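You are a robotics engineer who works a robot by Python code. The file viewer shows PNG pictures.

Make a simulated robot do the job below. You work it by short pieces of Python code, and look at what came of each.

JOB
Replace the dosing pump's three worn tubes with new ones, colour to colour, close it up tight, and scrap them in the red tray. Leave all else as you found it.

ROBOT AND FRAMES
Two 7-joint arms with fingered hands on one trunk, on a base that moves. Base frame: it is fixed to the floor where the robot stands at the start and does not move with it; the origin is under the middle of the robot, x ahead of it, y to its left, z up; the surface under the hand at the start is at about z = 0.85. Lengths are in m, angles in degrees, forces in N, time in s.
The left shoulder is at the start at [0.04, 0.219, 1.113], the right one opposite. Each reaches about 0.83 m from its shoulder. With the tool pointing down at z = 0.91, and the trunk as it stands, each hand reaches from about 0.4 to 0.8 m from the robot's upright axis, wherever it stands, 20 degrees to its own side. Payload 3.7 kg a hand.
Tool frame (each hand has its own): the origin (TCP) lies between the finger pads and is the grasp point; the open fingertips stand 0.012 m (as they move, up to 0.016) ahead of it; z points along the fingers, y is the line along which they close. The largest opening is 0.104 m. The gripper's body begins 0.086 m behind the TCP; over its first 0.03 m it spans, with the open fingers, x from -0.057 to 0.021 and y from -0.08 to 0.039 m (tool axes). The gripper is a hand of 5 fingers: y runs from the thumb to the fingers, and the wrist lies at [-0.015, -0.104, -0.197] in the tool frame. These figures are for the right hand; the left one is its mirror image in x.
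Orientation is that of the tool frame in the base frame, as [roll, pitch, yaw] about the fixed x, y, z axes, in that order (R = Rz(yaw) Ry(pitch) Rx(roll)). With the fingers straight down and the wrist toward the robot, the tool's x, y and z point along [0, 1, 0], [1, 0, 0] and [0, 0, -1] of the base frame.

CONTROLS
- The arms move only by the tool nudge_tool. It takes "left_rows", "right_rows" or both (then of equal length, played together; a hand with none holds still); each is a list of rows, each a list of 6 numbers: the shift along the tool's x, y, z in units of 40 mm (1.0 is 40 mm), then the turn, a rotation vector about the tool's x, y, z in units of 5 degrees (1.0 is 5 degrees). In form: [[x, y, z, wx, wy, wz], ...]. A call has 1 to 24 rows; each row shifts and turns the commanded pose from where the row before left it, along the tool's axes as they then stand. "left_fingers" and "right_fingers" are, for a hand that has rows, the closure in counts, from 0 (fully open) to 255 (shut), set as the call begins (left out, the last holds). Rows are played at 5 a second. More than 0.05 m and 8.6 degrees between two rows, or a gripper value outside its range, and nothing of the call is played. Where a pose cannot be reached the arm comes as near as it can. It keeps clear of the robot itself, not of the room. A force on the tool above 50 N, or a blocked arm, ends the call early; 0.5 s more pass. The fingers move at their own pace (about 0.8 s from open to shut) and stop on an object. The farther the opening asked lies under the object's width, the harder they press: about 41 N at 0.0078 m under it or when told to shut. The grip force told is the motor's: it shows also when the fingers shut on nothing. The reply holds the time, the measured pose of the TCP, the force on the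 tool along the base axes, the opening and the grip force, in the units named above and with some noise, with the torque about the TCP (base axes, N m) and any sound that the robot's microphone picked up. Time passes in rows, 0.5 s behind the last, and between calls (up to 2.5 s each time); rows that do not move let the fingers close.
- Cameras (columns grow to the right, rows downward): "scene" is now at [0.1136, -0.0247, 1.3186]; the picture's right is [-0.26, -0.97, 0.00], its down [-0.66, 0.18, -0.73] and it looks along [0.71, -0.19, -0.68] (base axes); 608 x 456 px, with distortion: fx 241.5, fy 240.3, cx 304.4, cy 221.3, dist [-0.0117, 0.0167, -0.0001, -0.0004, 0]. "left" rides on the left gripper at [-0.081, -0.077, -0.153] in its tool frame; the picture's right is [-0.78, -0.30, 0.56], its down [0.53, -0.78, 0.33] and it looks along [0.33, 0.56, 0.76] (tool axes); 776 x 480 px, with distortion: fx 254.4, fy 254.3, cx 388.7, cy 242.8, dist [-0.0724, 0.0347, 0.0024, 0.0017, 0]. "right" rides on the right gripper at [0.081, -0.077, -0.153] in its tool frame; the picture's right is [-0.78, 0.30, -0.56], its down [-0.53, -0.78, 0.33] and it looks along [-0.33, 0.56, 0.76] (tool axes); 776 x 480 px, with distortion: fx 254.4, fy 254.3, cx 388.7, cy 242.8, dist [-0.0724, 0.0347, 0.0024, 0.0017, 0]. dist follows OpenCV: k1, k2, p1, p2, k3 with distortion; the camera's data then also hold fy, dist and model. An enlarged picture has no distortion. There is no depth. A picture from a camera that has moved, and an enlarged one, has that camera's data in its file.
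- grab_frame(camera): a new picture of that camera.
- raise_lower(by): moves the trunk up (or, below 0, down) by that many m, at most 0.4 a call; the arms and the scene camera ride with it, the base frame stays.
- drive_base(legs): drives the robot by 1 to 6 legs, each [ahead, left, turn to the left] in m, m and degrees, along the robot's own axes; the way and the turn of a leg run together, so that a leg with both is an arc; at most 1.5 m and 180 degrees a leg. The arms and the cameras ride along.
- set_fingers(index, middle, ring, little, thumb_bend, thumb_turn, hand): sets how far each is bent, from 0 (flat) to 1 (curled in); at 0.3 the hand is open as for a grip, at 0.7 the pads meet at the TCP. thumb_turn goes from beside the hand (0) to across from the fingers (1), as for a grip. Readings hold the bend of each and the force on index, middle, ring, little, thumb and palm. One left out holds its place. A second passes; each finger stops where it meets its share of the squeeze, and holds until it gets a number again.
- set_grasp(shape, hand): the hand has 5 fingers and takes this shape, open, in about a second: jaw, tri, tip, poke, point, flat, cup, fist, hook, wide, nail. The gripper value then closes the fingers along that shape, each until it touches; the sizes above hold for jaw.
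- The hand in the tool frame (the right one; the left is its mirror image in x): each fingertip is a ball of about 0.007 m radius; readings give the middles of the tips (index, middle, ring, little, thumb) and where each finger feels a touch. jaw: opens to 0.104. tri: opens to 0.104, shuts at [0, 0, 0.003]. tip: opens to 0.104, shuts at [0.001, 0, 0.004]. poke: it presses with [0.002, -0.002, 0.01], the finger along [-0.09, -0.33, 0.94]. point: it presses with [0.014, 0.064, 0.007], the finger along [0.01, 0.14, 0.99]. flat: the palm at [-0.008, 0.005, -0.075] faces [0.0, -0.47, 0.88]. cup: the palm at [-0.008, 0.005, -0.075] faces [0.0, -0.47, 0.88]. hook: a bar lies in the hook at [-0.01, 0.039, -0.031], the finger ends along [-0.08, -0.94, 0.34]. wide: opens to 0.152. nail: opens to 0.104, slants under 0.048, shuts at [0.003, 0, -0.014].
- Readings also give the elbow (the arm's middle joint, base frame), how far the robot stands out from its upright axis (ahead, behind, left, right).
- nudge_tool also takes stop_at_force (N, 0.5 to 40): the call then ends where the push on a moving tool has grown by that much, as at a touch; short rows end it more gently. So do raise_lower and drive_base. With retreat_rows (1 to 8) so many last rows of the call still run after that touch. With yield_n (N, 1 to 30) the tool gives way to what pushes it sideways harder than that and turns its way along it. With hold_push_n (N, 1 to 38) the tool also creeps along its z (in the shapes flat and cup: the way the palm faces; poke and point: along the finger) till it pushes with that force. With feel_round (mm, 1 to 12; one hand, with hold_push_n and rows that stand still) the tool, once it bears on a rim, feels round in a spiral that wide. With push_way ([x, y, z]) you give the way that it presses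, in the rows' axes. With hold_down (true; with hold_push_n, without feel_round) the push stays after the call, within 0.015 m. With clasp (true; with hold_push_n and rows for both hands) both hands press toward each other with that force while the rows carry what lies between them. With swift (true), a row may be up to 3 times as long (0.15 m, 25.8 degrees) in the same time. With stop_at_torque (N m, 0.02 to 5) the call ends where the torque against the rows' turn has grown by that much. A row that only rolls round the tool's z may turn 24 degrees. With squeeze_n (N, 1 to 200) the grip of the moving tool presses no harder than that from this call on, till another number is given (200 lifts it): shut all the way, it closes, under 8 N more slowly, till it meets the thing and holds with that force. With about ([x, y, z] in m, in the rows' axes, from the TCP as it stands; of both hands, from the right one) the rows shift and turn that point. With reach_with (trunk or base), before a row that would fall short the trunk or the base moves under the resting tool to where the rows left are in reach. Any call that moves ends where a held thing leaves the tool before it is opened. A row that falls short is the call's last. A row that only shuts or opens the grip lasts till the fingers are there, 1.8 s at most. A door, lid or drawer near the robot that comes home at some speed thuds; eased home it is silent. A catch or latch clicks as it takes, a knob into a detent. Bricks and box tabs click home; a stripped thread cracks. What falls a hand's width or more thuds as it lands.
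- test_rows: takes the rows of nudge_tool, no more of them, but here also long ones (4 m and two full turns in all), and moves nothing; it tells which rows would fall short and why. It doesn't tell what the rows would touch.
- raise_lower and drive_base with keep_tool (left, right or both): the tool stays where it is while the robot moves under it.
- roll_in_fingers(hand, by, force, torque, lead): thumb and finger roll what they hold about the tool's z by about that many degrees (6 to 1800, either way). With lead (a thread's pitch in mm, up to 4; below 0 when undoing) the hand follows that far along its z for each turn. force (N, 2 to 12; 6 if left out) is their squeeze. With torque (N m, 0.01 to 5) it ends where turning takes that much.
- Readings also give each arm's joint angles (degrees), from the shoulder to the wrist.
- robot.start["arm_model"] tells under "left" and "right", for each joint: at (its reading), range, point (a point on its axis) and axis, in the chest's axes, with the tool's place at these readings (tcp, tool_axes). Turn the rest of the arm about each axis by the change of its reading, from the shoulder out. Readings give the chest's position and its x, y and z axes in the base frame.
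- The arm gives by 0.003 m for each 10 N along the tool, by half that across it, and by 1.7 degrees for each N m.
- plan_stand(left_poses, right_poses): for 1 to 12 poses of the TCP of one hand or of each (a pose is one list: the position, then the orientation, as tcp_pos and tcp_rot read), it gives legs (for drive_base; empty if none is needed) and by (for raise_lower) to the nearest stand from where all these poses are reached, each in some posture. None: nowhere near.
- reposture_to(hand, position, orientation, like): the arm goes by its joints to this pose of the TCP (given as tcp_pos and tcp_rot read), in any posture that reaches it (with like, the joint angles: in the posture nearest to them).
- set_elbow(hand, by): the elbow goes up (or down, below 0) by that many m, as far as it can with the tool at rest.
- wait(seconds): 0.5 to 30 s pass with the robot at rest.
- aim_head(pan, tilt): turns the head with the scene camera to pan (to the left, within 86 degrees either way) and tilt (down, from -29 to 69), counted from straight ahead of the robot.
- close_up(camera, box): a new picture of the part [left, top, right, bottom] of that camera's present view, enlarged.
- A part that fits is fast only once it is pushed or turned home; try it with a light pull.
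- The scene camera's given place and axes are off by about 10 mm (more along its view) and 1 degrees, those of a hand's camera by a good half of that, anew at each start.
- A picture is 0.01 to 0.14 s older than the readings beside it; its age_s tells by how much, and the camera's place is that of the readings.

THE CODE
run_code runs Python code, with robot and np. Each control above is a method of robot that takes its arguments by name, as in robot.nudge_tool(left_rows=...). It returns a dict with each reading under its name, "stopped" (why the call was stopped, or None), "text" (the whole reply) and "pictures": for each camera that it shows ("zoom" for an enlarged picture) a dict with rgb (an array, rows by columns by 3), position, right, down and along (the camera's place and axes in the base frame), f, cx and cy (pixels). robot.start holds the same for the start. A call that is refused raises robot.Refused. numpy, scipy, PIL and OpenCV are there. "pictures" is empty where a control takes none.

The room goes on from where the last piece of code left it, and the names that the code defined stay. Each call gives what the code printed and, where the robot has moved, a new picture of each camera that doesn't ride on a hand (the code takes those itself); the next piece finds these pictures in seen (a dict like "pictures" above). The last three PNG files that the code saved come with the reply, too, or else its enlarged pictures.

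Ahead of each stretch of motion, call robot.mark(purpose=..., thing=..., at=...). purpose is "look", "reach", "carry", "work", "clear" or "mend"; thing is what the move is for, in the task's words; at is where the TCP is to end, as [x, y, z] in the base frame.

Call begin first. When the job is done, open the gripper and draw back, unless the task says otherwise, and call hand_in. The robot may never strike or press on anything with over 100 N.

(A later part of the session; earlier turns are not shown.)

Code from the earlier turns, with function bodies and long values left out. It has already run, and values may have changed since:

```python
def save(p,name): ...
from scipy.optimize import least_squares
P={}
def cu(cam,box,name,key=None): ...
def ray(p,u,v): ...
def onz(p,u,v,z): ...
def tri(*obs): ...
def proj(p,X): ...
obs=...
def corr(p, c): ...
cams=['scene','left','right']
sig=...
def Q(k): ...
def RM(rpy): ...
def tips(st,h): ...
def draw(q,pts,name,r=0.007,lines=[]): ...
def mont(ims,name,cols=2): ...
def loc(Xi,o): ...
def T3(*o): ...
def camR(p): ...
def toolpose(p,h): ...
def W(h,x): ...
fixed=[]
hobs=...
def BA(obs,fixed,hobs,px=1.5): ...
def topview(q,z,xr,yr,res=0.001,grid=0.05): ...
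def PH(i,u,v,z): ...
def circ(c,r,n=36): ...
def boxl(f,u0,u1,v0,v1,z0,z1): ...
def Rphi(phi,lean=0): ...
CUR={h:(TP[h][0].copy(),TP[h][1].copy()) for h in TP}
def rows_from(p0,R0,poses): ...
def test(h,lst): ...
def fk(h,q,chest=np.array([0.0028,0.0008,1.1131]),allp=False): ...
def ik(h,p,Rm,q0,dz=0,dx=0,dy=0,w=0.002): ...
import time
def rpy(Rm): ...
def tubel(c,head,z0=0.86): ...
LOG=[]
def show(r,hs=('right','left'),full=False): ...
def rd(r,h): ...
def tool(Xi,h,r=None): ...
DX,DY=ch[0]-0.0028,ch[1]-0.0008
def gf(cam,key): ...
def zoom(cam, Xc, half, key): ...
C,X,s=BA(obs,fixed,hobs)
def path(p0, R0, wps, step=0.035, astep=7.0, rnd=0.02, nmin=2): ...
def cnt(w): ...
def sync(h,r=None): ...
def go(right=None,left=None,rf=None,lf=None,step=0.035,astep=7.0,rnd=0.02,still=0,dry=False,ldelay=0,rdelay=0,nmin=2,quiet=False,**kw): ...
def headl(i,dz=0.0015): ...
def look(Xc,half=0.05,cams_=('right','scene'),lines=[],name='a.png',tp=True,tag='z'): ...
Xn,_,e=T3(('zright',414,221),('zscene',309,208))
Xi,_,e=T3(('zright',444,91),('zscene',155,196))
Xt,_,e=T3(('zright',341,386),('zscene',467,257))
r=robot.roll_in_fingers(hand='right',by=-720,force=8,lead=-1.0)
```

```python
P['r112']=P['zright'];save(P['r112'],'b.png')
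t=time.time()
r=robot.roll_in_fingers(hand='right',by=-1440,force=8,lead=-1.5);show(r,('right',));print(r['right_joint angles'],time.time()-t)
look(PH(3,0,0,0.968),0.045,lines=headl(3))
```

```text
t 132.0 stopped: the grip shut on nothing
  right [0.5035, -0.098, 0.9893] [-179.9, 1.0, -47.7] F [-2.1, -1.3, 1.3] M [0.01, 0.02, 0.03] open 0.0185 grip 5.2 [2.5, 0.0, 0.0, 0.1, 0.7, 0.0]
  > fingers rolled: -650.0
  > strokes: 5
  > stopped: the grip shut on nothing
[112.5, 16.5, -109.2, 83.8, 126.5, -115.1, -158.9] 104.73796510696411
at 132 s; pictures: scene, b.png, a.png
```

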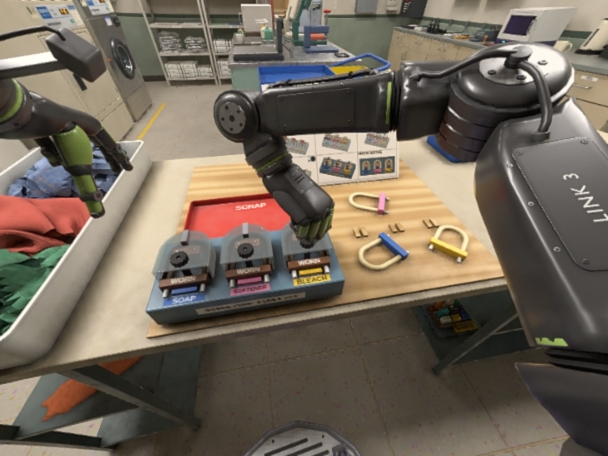

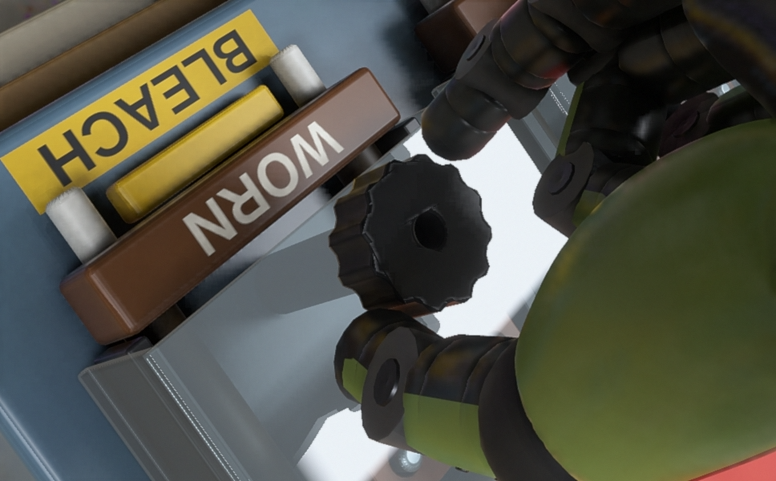

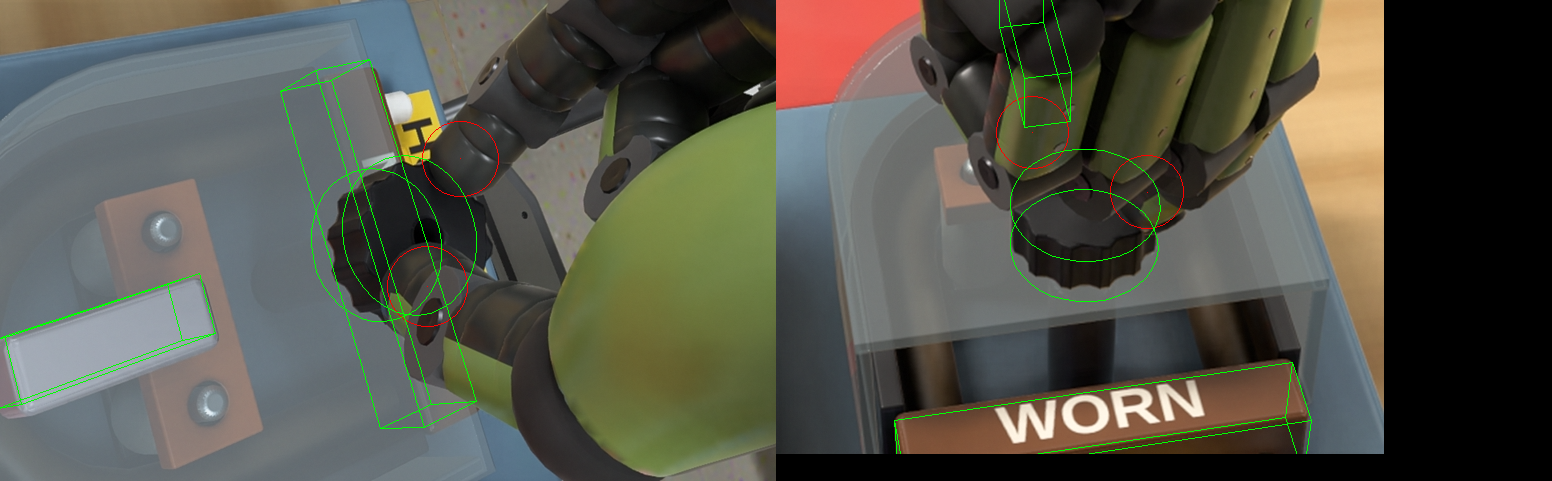

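```python
P['r222']=P['zright']
for n,k,u,v in [('l3bl','r112',251,10),('l3br','r112',0,157),('l3tr','r112',39,215),('c3r','r112',147,350),('p3r','r112',405,462),('p3r','r222',161,230),('p3l','r222',209,402),('c3r','r222',358,20)]: obs[n].append((k,u,v))
def BA2(obs,fixed,hobs,px=1.5):
    names=list(obs);hn=list(hobs)
    used=sorted({k for n in obs for k,_,_ in obs[n]}|{o[0] for n in hobs for o in hobs[n]}|{f[0] for f in fixed})
    sid={};shot={}
    for k in used: shot[k]=sid.setdefault((P[k]['cam'],)+tuple(np.round(P[k]['position'],4)),len(sid))
    ns=len(sid)
    X0=np.array([X[n] if n in X else tri(*[(Q(k),u,v) for k,u,v in obs[n]])[0] for n in names]);H0=np.array([X[n] for n in hn])
    hs={'right':shot['Rt'],'left':shot['Lt']}
    def res(x):
        Cc={c:x[6*i:6*i+6] for i,c in enumerate(cams)};D=x[18:18+3*ns].reshape(-1,3)
        Qq={}
        for k in used:
            q=corr(P[k],Cc[P[k]['cam']]);q['position']=q['position']+D[shot[k]];Qq[k]=q
        Xa=x[18+3*ns:].reshape(-1,3); r=[]
        for n,Xi in zip(names,Xa):
            for k,u,v in obs[n]: r+=list((proj(Qq[k],Xi)[0]-[u,v])/px)
        for n,Xi in zip(hn,Xa[len(names):]):
            for k,h,u,v in hobs[n]: r+=list((proj(Qq[k],W(h,Xi)+D[hs[h]])[0]-[u,v])/2.5)
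        for k,u,v,Xi,s in fixed:
            h='left' if Xi[1]>0 else 'right'; r+=list((proj(Qq[k],Xi+D[hs[h]])[0]-[u,v])/s)
        for c in cams: r+=list(Cc[c]/np.array(sig[c]))
        return np.r_[r,D.ravel()/0.0008]
    s=least_squares(res,np.r_[np.concatenate([C[c] for c in cams]),np.zeros(3*ns),X0.ravel(),H0.ravel()],loss='soft_l1',x_scale=0.01,max_nfev=40)
    Cc={c:s.x[6*i:6*i+6] for i,c in enumerate(cams)}
    for k,i in sid.items(): print(k[0],np.array(k[1:]),np.round(s.x[18+3*i:21+3*i]*1000,1))
    return Cc,dict(zip(names+hn,s.x[18+3*ns:].reshape(-1,3))),s
C,X,s=BA2(obs,fixed,hobs)
for c in C: print(c,C[c][:3]*1000,np.degrees(C[c][3:]))
for n in ['n1','n2','n3','st2','st3','c3l','c3r','c2l','c2r','c1l','c1r','l3bl','l2bl','l1bl','p3l','p3r']: print(n,X[n])
print(np.sqrt(np.mean(s.fun**2)),np.abs(s.fun).max())
for i in (3,2,1):
    o=[]
    for f in (-40,-20,0,60,100,120,140):
        q,e,m=ik('right',PH(i,0,0,0.977),Rphi(f),np.array([75,35,-57,100,70,-80,60-f]),0,DX,DY);o.append('%d:%.0f%s'%(f,m,'!' if e>0.05 else ''))
    print(i,*o)
```

```text
left [0.4123 0.0854 1.2531] [ 0.3 -0.2  0.3]
right [ 0.3974 -0.1212  1.1832] [ 0.  -0.2  0.7]
right [ 0.4183 -0.1304  1.2615] [-0.5  1.1 -0.3]
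scene [ 0.1136 -0.0247  1.3186] [0.1 0.  0.1]
scene [ 0.2022 -0.0005  1.3179] [-0.1 -0.1 -0.1]
right [ 0.4591 -0.1967  1.1306] [-0.9 -0.5 -0.2]
right [ 0.6164 -0.1074  1.1414] [ 1.1  0.3 -0.3]
scene [ 4.7575 -3.647  17.3597] [-0.5029  0.31   -0.135 ]
left [8.2506 2.025  2.917 ] [-0.2224  0.3177 -0.5793]
right [-0.0131 -0.3084  4.072 ] [-0.465  -0.0355  0.0982]
n1 [0.5237 0.1331 0.9766]
n2 [0.5149 0.0192 0.9755]
n3 [ 0.5049 -0.0948  0.9762]
st2 [0.5152 0.0193 0.9716]
st3 [ 0.5053 -0.0952  0.9726]
c3l [ 0.4958 -0.0471  0.9583]
c3r [ 0.4878 -0.1403  0.9585]
c2l [0.5059 0.0673 0.9577]
c2r [ 0.4982 -0.0269  0.9575]
c1l [0.5163 0.1822 0.957 ]
c1r [0.5076 0.0877 0.9576]
l3bl [ 0.4515 -0.0552  0.9178]
l2bl [0.461  0.0589 0.9176]
l1bl [0.471  0.1729 0.9181]
p3l [ 0.5422 -0.0821  0.9504]
p3r [ 0.5398 -0.1139  0.9502]
0.7099074645565027 4.193658557879341
3 -40:22 -20:16 0:13 60:25 100:24 120:22 140:20
2 -40:22 -20:22 0:23 60:31 100:27 120:23 140:19
1 -40:8 -20:16 0:23 60:36 100:31 120:25 140:20
at 132 s; pictures: none, as the robot has not moved
```

```python
ST={3:np.array([0.5050,-0.0953,0]),2:np.array([0.5148,0.0190,0]),1:np.array([0.5238,0.1332,0])}
hl=headl(1)+headl(2)+headl(3)
def phi_of(Rm): return np.degrees(np.arctan2(Rm[1,1],Rm[0,1]))
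def play(h,poses,f=None,quiet=False,**kw):
    a={h+'_rows':rows_from(*CUR[h],poses)}
    a[h+'_rows']=[[0.0 if abs(x)<1e-7 else x for x in row] for row in a[h+'_rows']]
    if f is not None: a[h+'_fingers']=f
    r=robot.nudge_tool(**a,**kw);LOG.append(r)
    if r['stopped']: sync(h,r)
    else: CUR[h]=poses[-1]
    if not quiet: show(r,(h,));LOG.pop()
    return r
def spin(p,f0,f1):
    d=f1-f0;n=int(np.ceil(abs(d)/23.9+1));w=np.ones(n);w[0]=w[-1]=0.5
    return [(p,Rphi(f0+d*t)) for t in np.cumsum(w)/w.sum()]
sync('right');p0,R0=CUR['right']
zt=0.978;pN=PH(3,0,0,zt)
robot.mark(purpose='mend',thing='thumb nut of the bleach head',at=[float(a) for a in pN])
ps=[(p0,R0)]+[(p0+(pN-p0)*t,Rphi(222-7.5*(i+1))) for i,t in enumerate([0.15,0.4,0.7,1.0])]+spin(pN,192,-10)
r=play('right',ps,cnt(0.042));print(r['right_joint angles'])
look(PH(3,0,0,0.972),0.045,lines=headl(3))
```

```text
t 136.8 stopped: None
  right [0.5062, -0.0964, 0.9771] [179.9, -0.1, 79.6] F [-0.2, -0.8, 0.2] M [0.0, 0.01, -0.01] open 0.0424 grip 0.1 [0.0, 0.1, 0.0, 0.1, 0.0, 0.0]
  > right joints allow a turn about the tool's z of: [120.0, -250.0]
[136.6, 30.9, -126.9, 130.0, 76.4, -66.4, 108.1]
at 137 s; pictures: scene, a.png
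```

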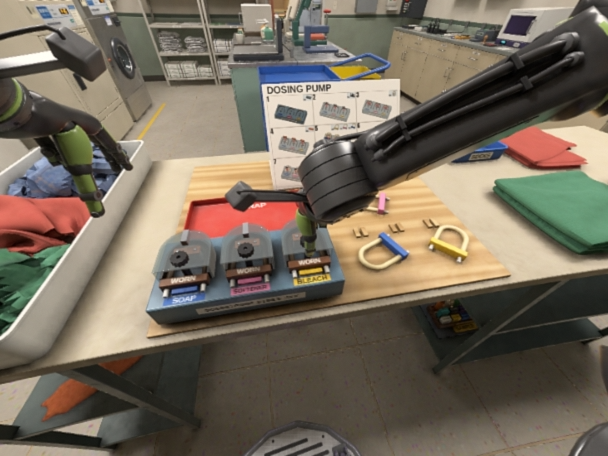

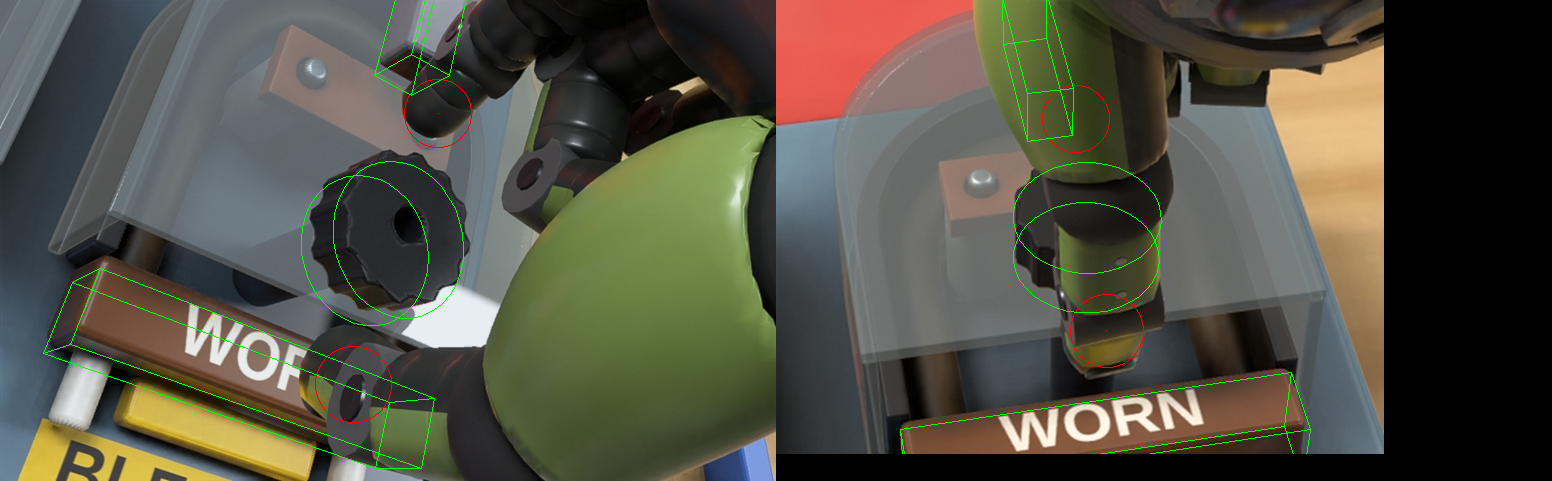

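```python
robot.mark(purpose='work',thing='thumb nut of the bleach head',at=[0.505,-0.0953,0.985])
up=np.array([0,0,1.])
def undo_turn(i,z,f0=-10,f1=134,pull=0.0015,sq=12):
    p=PH(i,0,0,z+pull)
    ps=[CUR['right'],(p,Rphi(f0+6))]+spin(p,f0+6,f1)+[(p,Rphi(f1))]*2
    r=play('right',ps,255,quiet=True,squeeze_n=sq)
    print('t',r['clock'],r['stopped'],r['right_tcp_pos'],r['right_tcp_rot'],'meanF',r.get('right_mean force'),'M',r['right_moment'],'open',r['right_opening'],r['right_finger forces'],r['right_fingertips'][0],r['right_fingertips'][4])
    return r
def undo_back(i,z,f0=-10,f1=134):
    p=PH(i,0,0,z)
    ps=[CUR['right'],(p,Rphi(f1-6))]+spin(p,f1-6,f0)
    return play('right',ps,cnt(0.038),quiet=True)
r=undo_turn(3,zt);print(r['right_joint angles'])
look(PH(3,0,0,0.972),0.045,lines=headl(3))
```

```text
t 140.4 None [0.506, -0.095, 0.9767] [179.9, 0.1, -135.9] meanF [-0.96, 0.92, -1.91] M [0.07, 0.03, -0.02] open 0.0223 [12.1, 0.1, 0.0, 0.0, 10.2, 0.0] [0.0006, 0.0197, 0.0041] [-0.0004, -0.0185, 0.0031]
[96.7, 38.2, -88.8, 89.1, 131.9, -89.9, -81.1]
at 140 s; pictures: scene, a.png
```

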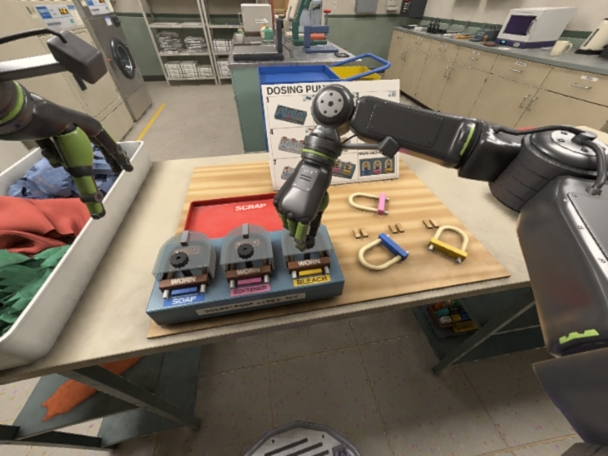

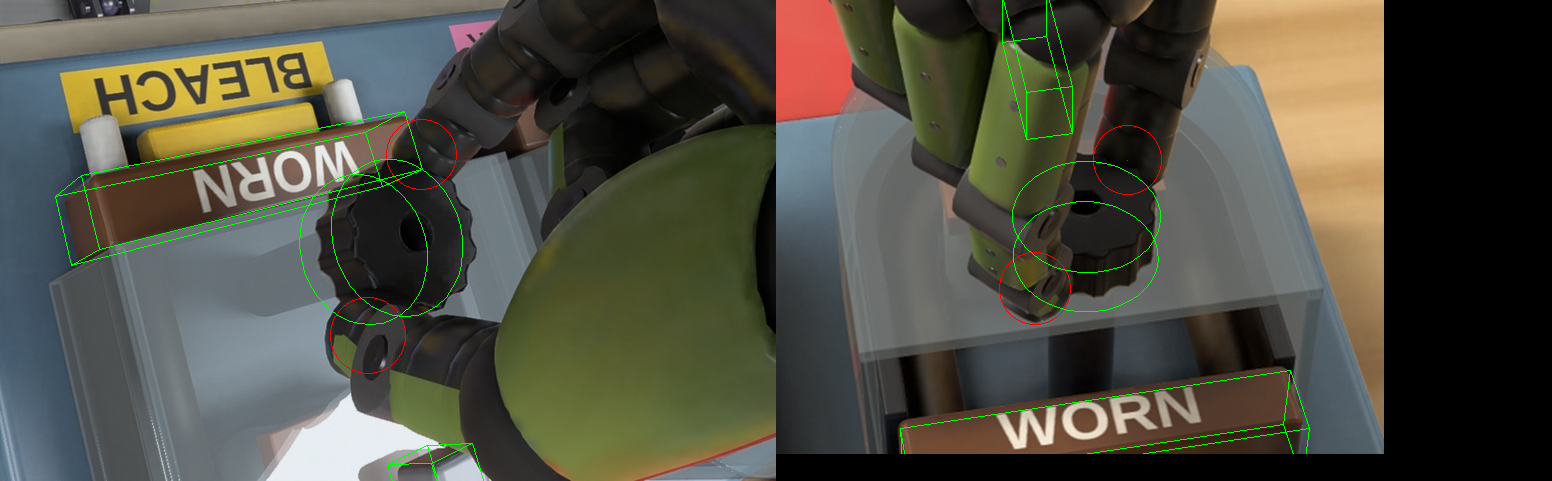

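```python
ims=[];nst=1
for k in range(6):
    zt+=0.0004
    r=undo_back(3,zt)
    if r['stopped']: print(r['stopped']);break
    r=undo_turn(3,zt);nst+=1
    zoom('scene',PH(3,0,0,0.972),0.03,'zs');ims.append(draw(Q('zs'),[],None,lines=headl(3)))
    if r['stopped'] or r['right_mean force'][2]>-0.9: break
mont(ims,'a.png',3);print(nst,zt)
```

```text
t 146.8 None [0.5061, -0.0958, 0.9785] [-179.9, 0.2, -135.7] meanF [-0.7, 0.5, -0.08] M [-0.01, 0.01, -0.04] open 0.0235 [11.7, 0.0, 0.0, 0.0, 10.4, 0.1] [0.0017, 0.018, 0.0045] [-0.0005, -0.02, 0.003]
2 0.9783999999999999
at 147 s; pictures: scene, a.png
```

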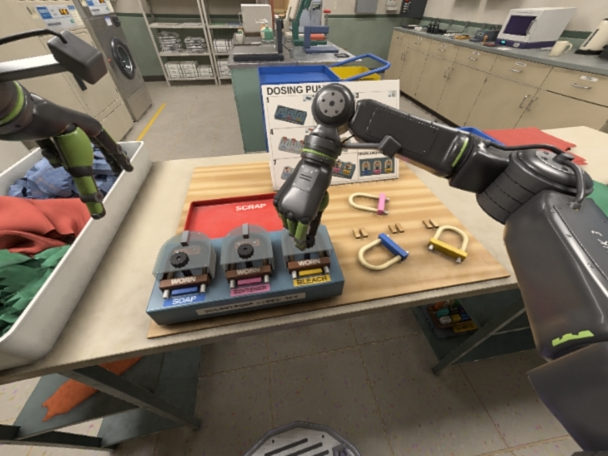

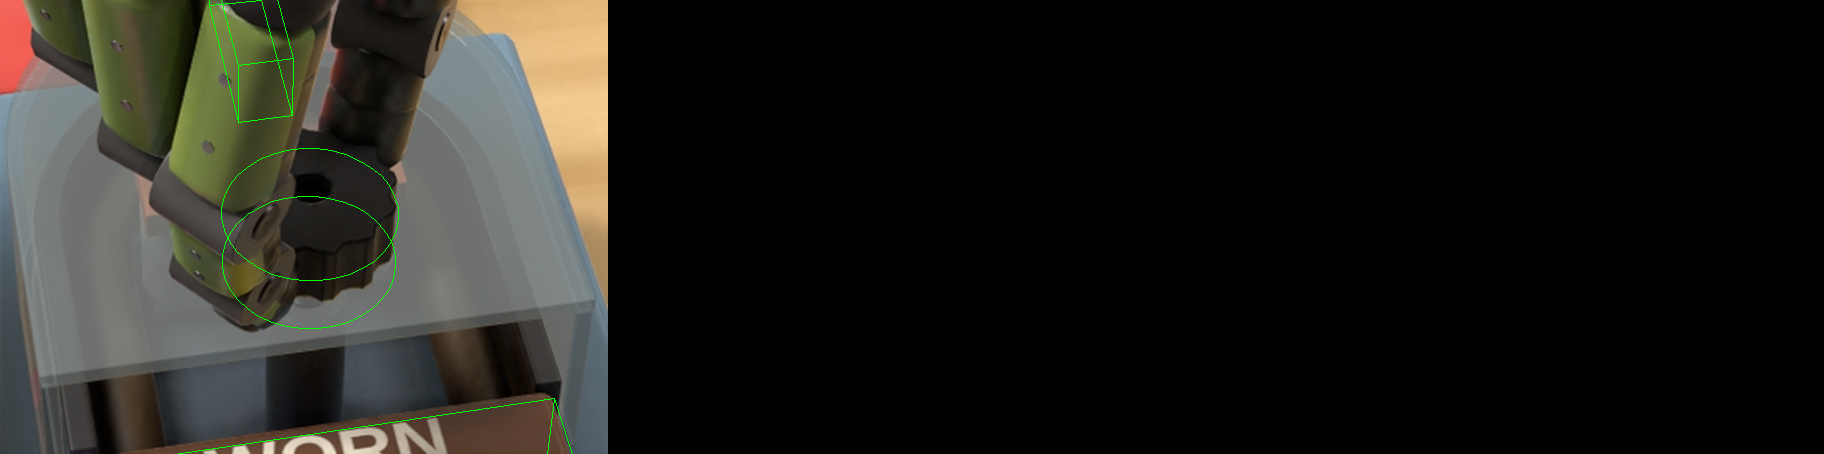

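```python
robot.mark(purpose='carry',thing='thumb nut of the bleach head',at=[0.592,-0.264,0.888])
r=go(right=[(PH(3,0,0,1.0),Rphi(134))],step=0.008,stop_at_force=5)
look(PH(3,0,0,0.982),0.04,lines=[])
print(r['right_fingertips'])
for k,uv in [('Sblue',[(75,70),(107,67),(102,135),(135,132),(136,65),(170,62),(166,126),(200,122)])]:
    print([onz(Q(k),u,v,0.868)[:2] for u,v in uv])
```

```text
t 148.2 stopped: None
  right [0.5059, -0.0953, 0.9984] [-179.8, 0.1, -135.9] F [-0.5, -0.2, -0.2] M [0.0, -0.01, 0.02] open 0.0228 grip 11.6 [10.5, 0.0, 0.0, 0.0, 10.5, 0.0]
  > right joints allow a turn about the tool's z of: [260.0, -100.0]
   err right [ 0.9  0.  -1.6] [-0.1 -0.2  0.1]
[[0.0006, 0.0175, 0.0036], [-0.0078, -0.0022, -0.0591], [-0.0246, -0.0043, -0.0661], [-0.0369, -0.0063, -0.07], [0.002, -0.0204, 0.0034]]
[array([ 0.6079, -0.2474]), array([ 0.6067, -0.2576]), array([ 0.5772, -0.245 ]), array([ 0.5759, -0.2551]), array([ 0.6053, -0.2668]), array([ 0.6039, -0.2776]), array([ 0.5761, -0.2652]), array([ 0.5751, -0.2759])]
at 148 s; pictures: scene, a.png
```

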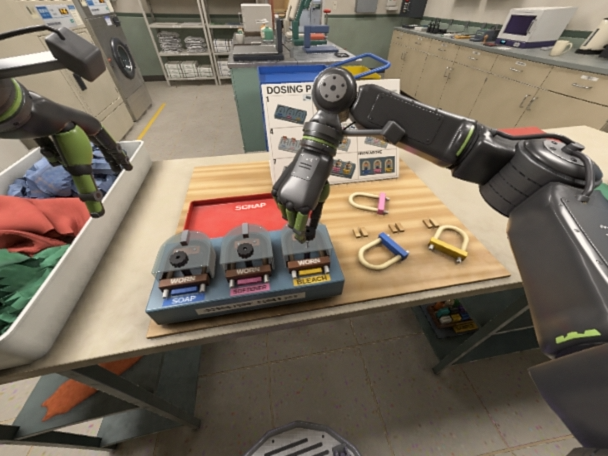

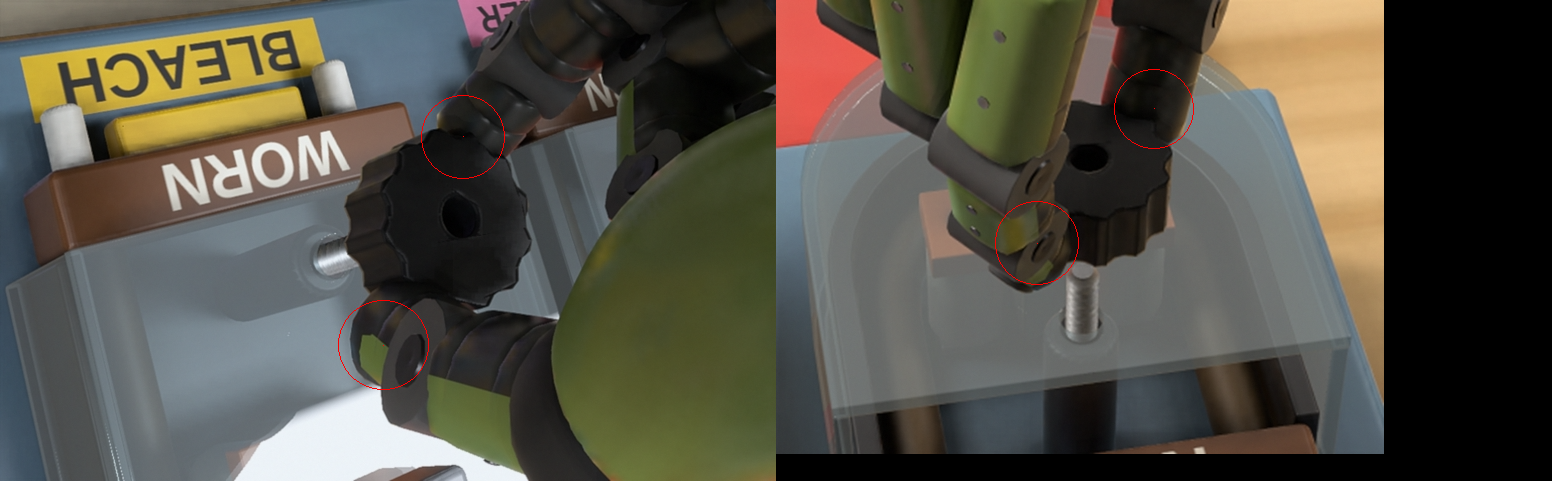

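```python
PHI=np.degrees(np.arctan2(-(ST[1][0]-ST[3][0]),ST[1][1]-ST[3][1]));print(PHI)
yawp=np.radians(PHI);U=np.array([np.cos(yawp),np.sin(yawp),0]);V=np.array([-np.sin(yawp),np.cos(yawp),0])
REST=np.array([0.591,-0.2615,0])
wr=[(np.array([0.53,-0.16,1.015]),Rphi(118)),(REST+[-0.005,0.005,0.96],Rphi(90)),(REST+[0,0,0.905],Rphi(85))]
wl=[(PH(3,0.055,0.06,1.07),Rphi(PHI-80)),(PH(3,0.0555,0,1.015),Rphi(PHI-90))]
go(right=wr,left=wl,dry=True);
```

```text
-4.703457070516059
16 rows: ['every row is in reach']
at 148 s; pictures: scene
```

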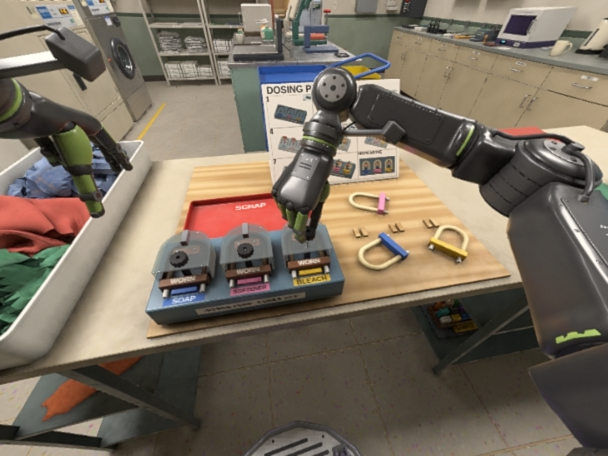

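```python
r=go(right=wr,left=wl,lf=cnt(0.034))
def restl(c):
    f=lambda u,v,z:c+U*u+V*v+up*z
    return boxl(f,-.015,.015,.005,.015,.86,.868)+boxl(f,-.015,.015,-.015,-.005,.86,.868)
look(REST+up*0.88,0.045,lines=restl(REST),name='a.png')
hl=headl(1,.002)+headl(2,.002)+headl(3,.002)
look(PH(3,0.04,0,0.97),0.06,cams_=('left','scene'),lines=hl,name='b.png',tag='y')
print(r['left_fingertips'])
```

```text
t 152.5 stopped: None
  right [0.5919, -0.2626, 0.9039] [-179.8, -0.1, 175.2] F [0.8, 0.0, -0.5] M [0.03, 0.0, 0.0] open 0.0243 grip 11.9 [10.7, 0.0, 0.0, 0.0, 10.7, 0.0]
  left [0.5602, -0.0982, 1.0182] [-179.9, 0.0, -4.9] F [-0.3, -0.7, 0.2] M [0.02, -0.04, 0.04] open 0.0336 grip 0.0 [0.0, 0.0, 0.0, 0.0, 0.0, 0.0]
  > left joints allow a turn about the tool's z of: [50.0, -150.0]
  > right joints allow a turn about the tool's z of: [150.0, -110.0]
   err right [ 0.9 -1.1 -1.1] [-0.2  0.1  0.2]
   err left [-0.1  1.7  3.2] [ 0.1 -0.  -0.2]
[[-0.0095, 0.0242, 0.0037], [0.008, 0.0241, 0.0047], [0.0247, -0.0076, -0.0548], [0.036, -0.0085, -0.0622], [-0.0001, -0.0239, 0.0022]]
at 153 s; pictures: scene, a.png, b.png
```

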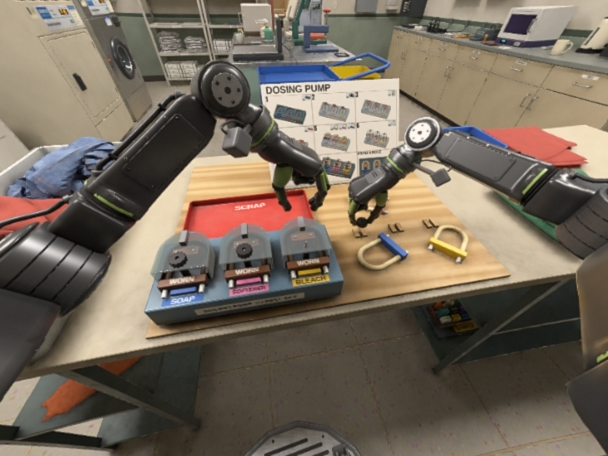

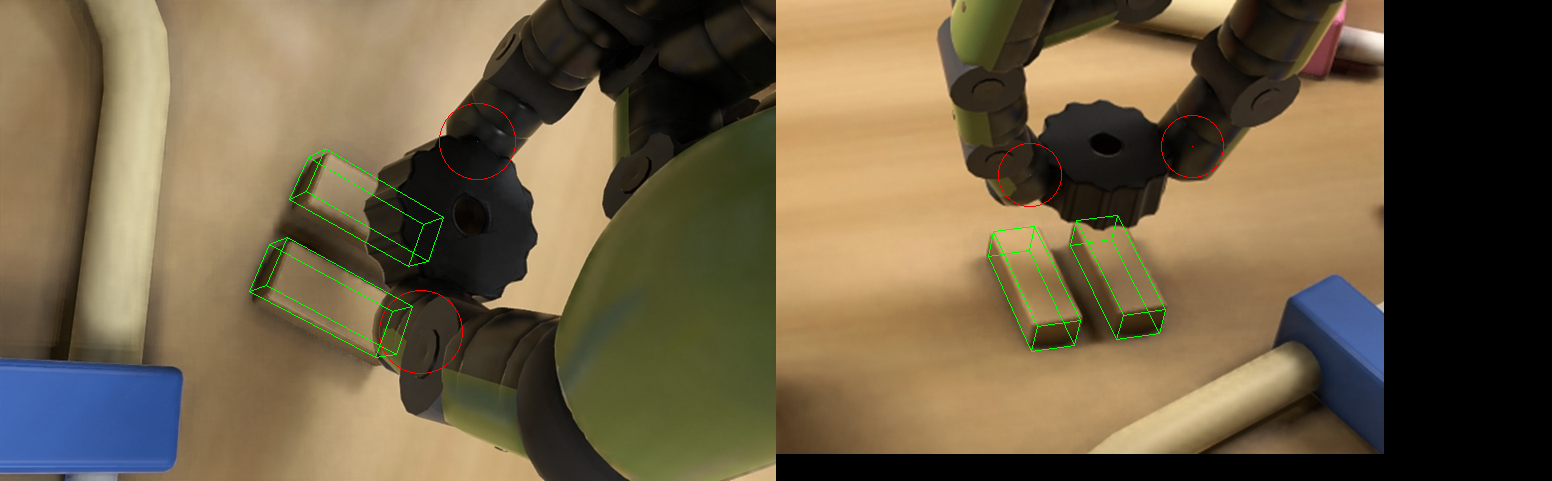

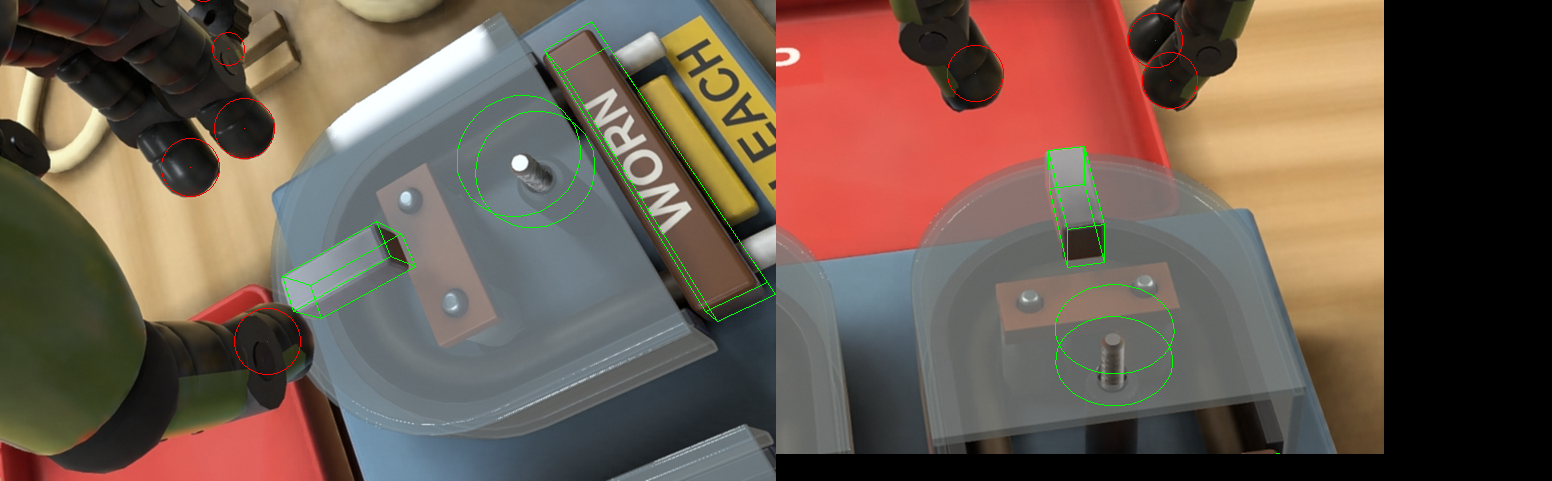

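```python
Xn,_,e=T3(('zright',471,214),('zscene',329,144));print(Xn,e,tool(Xn,'right'))
for z in (0.907,0.909,0.911): print(z,onz(Q('zright'),471,214,z),onz(Q('zscene'),329,144,z))
print('stud',T3(('yleft',519,162),('yscene',1113-776,340)))
```

```text
[ 0.5917 -0.2614  0.9064] [0.1, 0.1] [ 0.0003  0.0012 -0.0025]
0.907 [ 0.5912 -0.2617  0.907 ] [ 0.5913 -0.261   0.907 ]
0.909 [ 0.59   -0.2626  0.909 ] [ 0.5894 -0.2598  0.909 ]
0.911 [ 0.5889 -0.2635  0.911 ] [ 0.5876 -0.2585  0.911 ]
stud (array([ 0.506 , -0.0954,  0.9707]), array([-0.0005,  0.0011,  0.9707]), [0.3, 0.3])
at 153 s; pictures: none, as the robot has not moved
```

```python
sync('right');sync('left')
pr=CUR['right'][0].copy();pr[0]-=0.0005
r=go(right=[(np.r_[pr[:2],0.874],Rphi(85))],left=[(PH(3,0.0555,0,0.985),Rphi(PHI-90))],step=0.004,stop_at_force=2.5)
look(REST+up*0.875,0.04,lines=restl(REST),name='a.png')
```

```text
t 154.6 stopped: stopped in row 8 (right hand): the force on the tool changed by as much as was asked; the commanded pose now lies on the row's line, as far along as the tool got
  right [0.5918, -0.2606, 0.8826] [179.6, -0.2, 174.7] F [-0.4, -0.6, 0.7] M [-0.02, 0.02, 0.03] open 0.0245 grip 12.2 [10.9, 0.0, 0.0, 0.0, 10.9, 0.0]
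  left [0.5604, -0.1004, 0.996] [-179.9, 0.0, -4.9] F [0.0, 0.2, -0.1] M [0.03, -0.01, 0.01] open 0.0336 grip 0.0 [0.0, 0.1, 0.0, 0.1, 0.0, 0.0]
  > left joints allow a turn about the tool's z of: [50.0, -150.0]
  > right joints allow a turn about the tool's z of: [140.0, -110.0]
  > stopped in row 8 (right hand): the force on the tool changed by as much as was asked; the commanded pose now lies on the row's line, as far along as the tool got
   err right [0.4 2.  8.6] [ 0.4  0.2 -0.3]
   err left [ 0.1 -0.5 11. ] [ 0.1 -0.  -0.2]
at 155 s; pictures: scene, a.png
```

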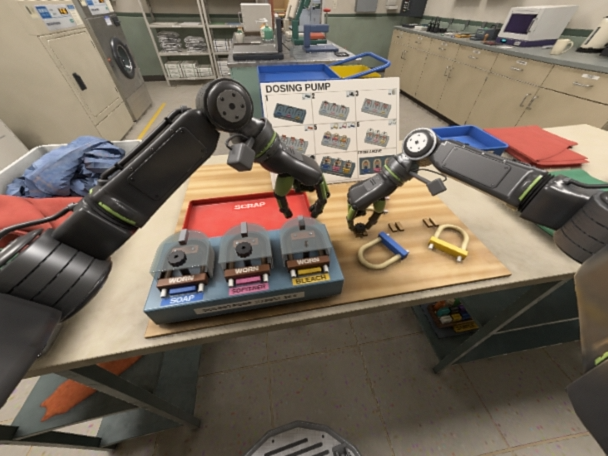

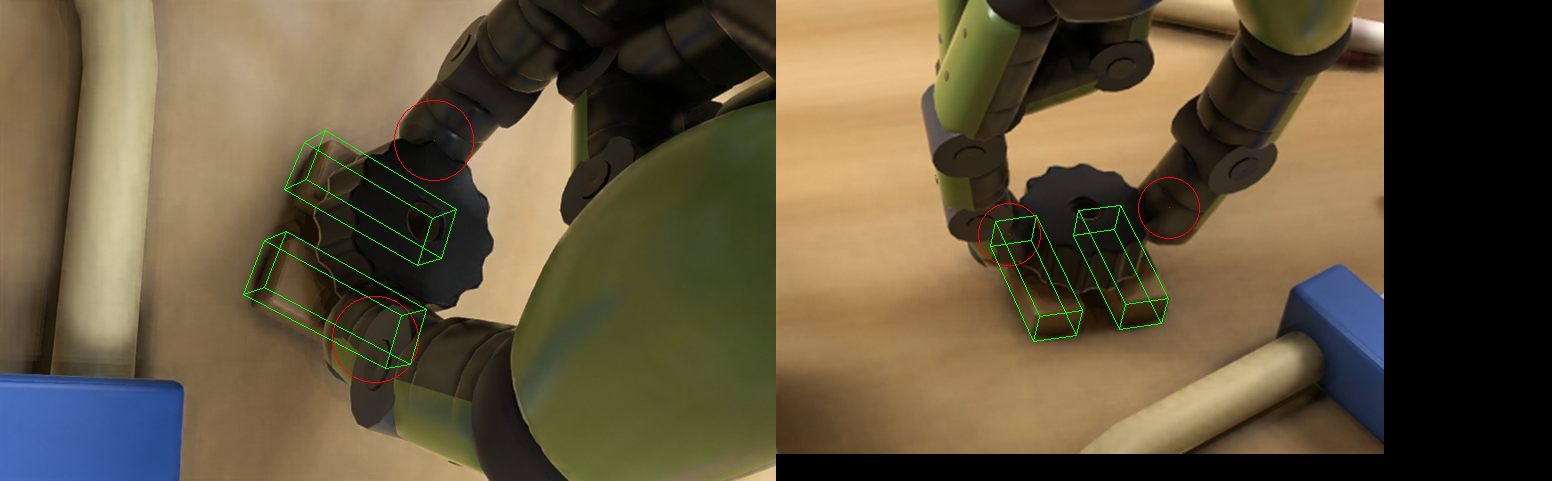

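```python
save(P['zscene'],'b.png');save(P['zright'],'c.png')
Xn,_,e=T3(('zright',425,219),('zscene',307,207));print(Xn,e,tool(Xn,'right'))
print(onz(Q('zscene'),307,207,0.885),onz(Q('zright'),425,219,0.885))
print([onz(Q('zscene'),u,v,0.868) for u,v in [(262,317),(305,311),(349,305),(390,298)]])
```

```text
[ 0.5917 -0.2596  0.8843] [0.1, 0.1] [ 0.0002  0.001  -0.0016]
[ 0.5913 -0.2592  0.885 ] [ 0.5911 -0.26    0.885 ]
[array([ 0.5772, -0.245 ,  0.868 ]), array([ 0.5764, -0.2549,  0.868 ]), array([ 0.5756, -0.2651,  0.868 ]), array([ 0.5752, -0.2748,  0.868 ])]
at 155 s; pictures: b.png, c.png
```

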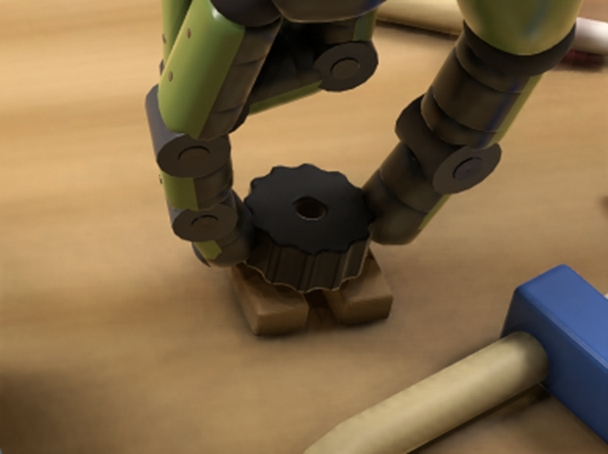

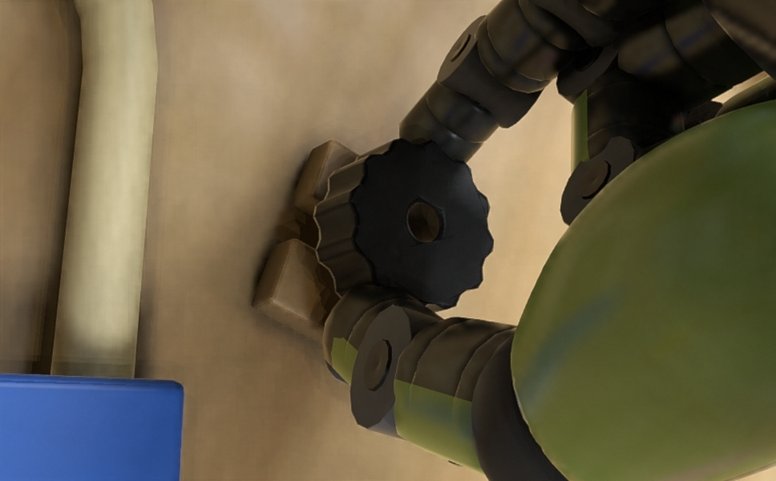

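```python
pr=CUR['right'][0]+[0,-0.0016,0]
r=play('right',[(pr,CUR['right'][1])],quiet=True)
robot.mark(purpose='reach',thing='cover of the bleach head',at=[float(a) for a in PH(3,0.0555,0,0.969)])
r=go(right=[(pr+up*0.05,Rphi(85))],left=[(PH(3,0.0555,0,0.969),Rphi(PHI-90))],rf=cnt(0.040),rdelay=2,step=0.02,ldelay=1)
look(REST+up*0.875,0.04,lines=[],name='a.png')
look(PH(3,0.04,0,0.97),0.05,cams_=('left','scene'),lines=hl,name='b.png',tag='y')
```

```text
t 157.4 stopped: None
  right [0.5915, -0.2611, 0.932] [-179.8, 0.2, 175.1] F [-0.1, -0.2, -0.1] M [0.01, 0.0, 0.03] open 0.0388 grip 0.1 [0.0, 0.0, 0.0, 0.0, 0.0, 0.0]
  left [0.5597, -0.0984, 0.9692] [179.8, 0.1, -4.4] F [-0.2, 0.1, 2.6] M [0.06, 0.0, 0.03] open 0.0339 grip 0.1 [0.1, 0.0, 0.0, 0.1, 2.7, 0.0]
  > left joints allow a turn about the tool's z of: [50.0, -150.0]
  > right joints allow a turn about the tool's z of: [220.0, -110.0]
   err right [-0.3  1.1 -0.6] [-0.2 -0.2  0.1]
   err left [-0.6  1.5  0.2] [-0.2  0.1  0.3]
at 157 s; pictures: scene, a.png, b.png
```

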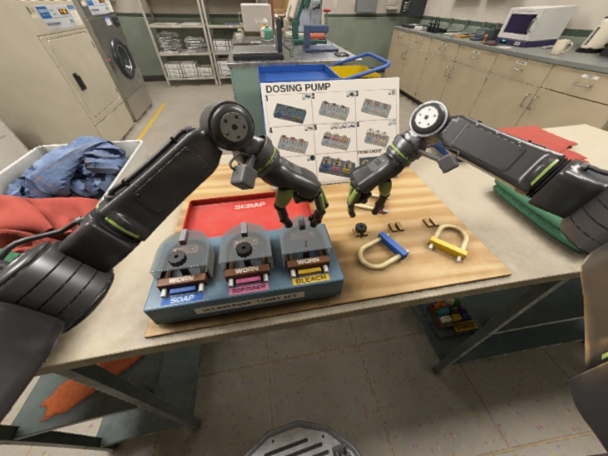

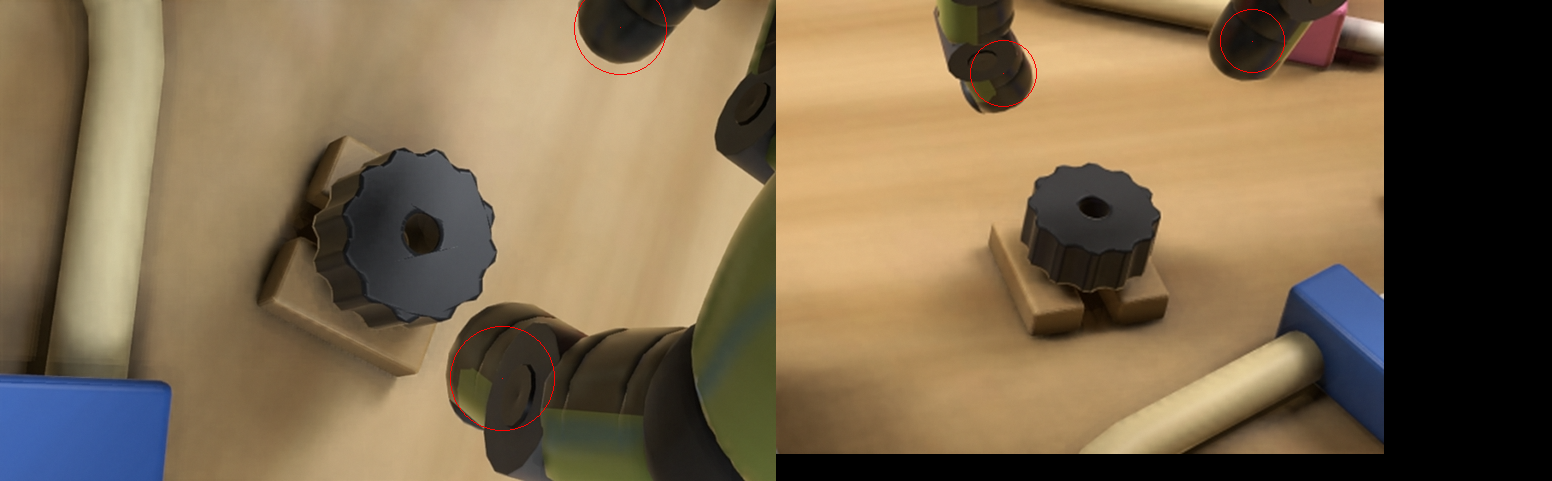

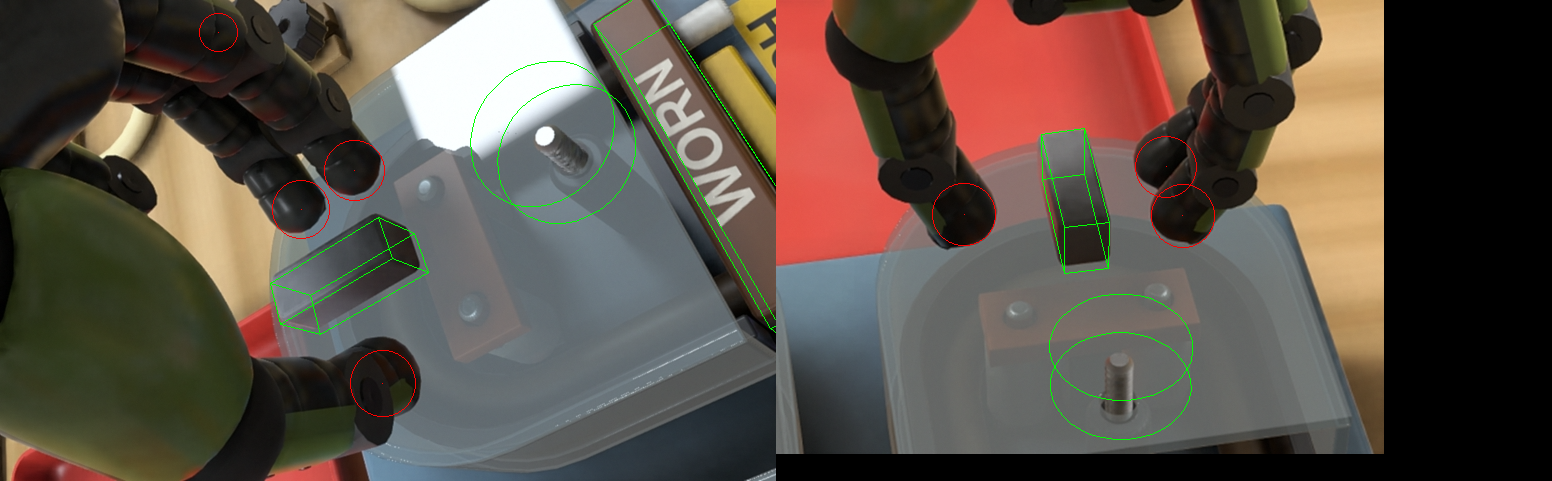

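```python
Xn,_,e=T3(('zright',422,232),('zscene',317,206));print('nut on rest',Xn,e);NUT=Xn.copy()
pl_=CUR['left'][0]+up*0.002
r=play('left',[(pl_,CUR['left'][1])]*5,255,squeeze_n=15);print(r['left_fingertips'])
COV={3:dict(cmd=CUR['left'],meas=rd(r,'left'))}
zoom('left',PH(3,0.02,0,0.96),0.05,'cov3')
robot.mark(purpose='carry',thing='cover of the bleach head',at=[0.57,0.17,1.07])
r=go(left=[(pl_+up*0.025,CUR['left'][1])],step=0.005,stop_at_force=10)
look(PH(3,0.02,0,0.97),0.06,cams_=('left','scene'),lines=[],name='b.png',tag='y')
```

```text
nut on rest [ 0.5913 -0.2616  0.8849] [0.2, 0.2]
t 158.9 stopped: None
  left [0.5591, -0.099, 0.9714] [179.6, 0.0, -4.3] F [0.1, -0.6, 0.1] M [-0.01, 0.0, 0.03] open 0.0091 grip 15.0 [4.0, 3.4, 0.1, 0.0, 6.8, 0.0]
  > left joints allow a turn about the tool's z of: [50.0, -150.0]
[[-0.0079, 0.0105, 0.0044], [0.0092, 0.0108, 0.004], [0.0248, -0.0074, -0.0569], [0.036, -0.0087, -0.0628], [0.0003, -0.0116, 0.0029]]
t 160.5 stopped: None
  left [0.5595, -0.0996, 0.9965] [179.6, 0.1, -4.4] F [-0.1, -0.2, -0.9] M [0.02, 0.0, 0.02] open 0.0086 grip 14.7 [6.8, 7.1, 0.1, 0.1, 13.6, 0.1]
  > left joints allow a turn about the tool's z of: [50.0, -150.0]
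   err left [-0.8  0.3  0.5] [-0.4  0.1  0.3]
at 161 s; pictures: scene, b.png
```

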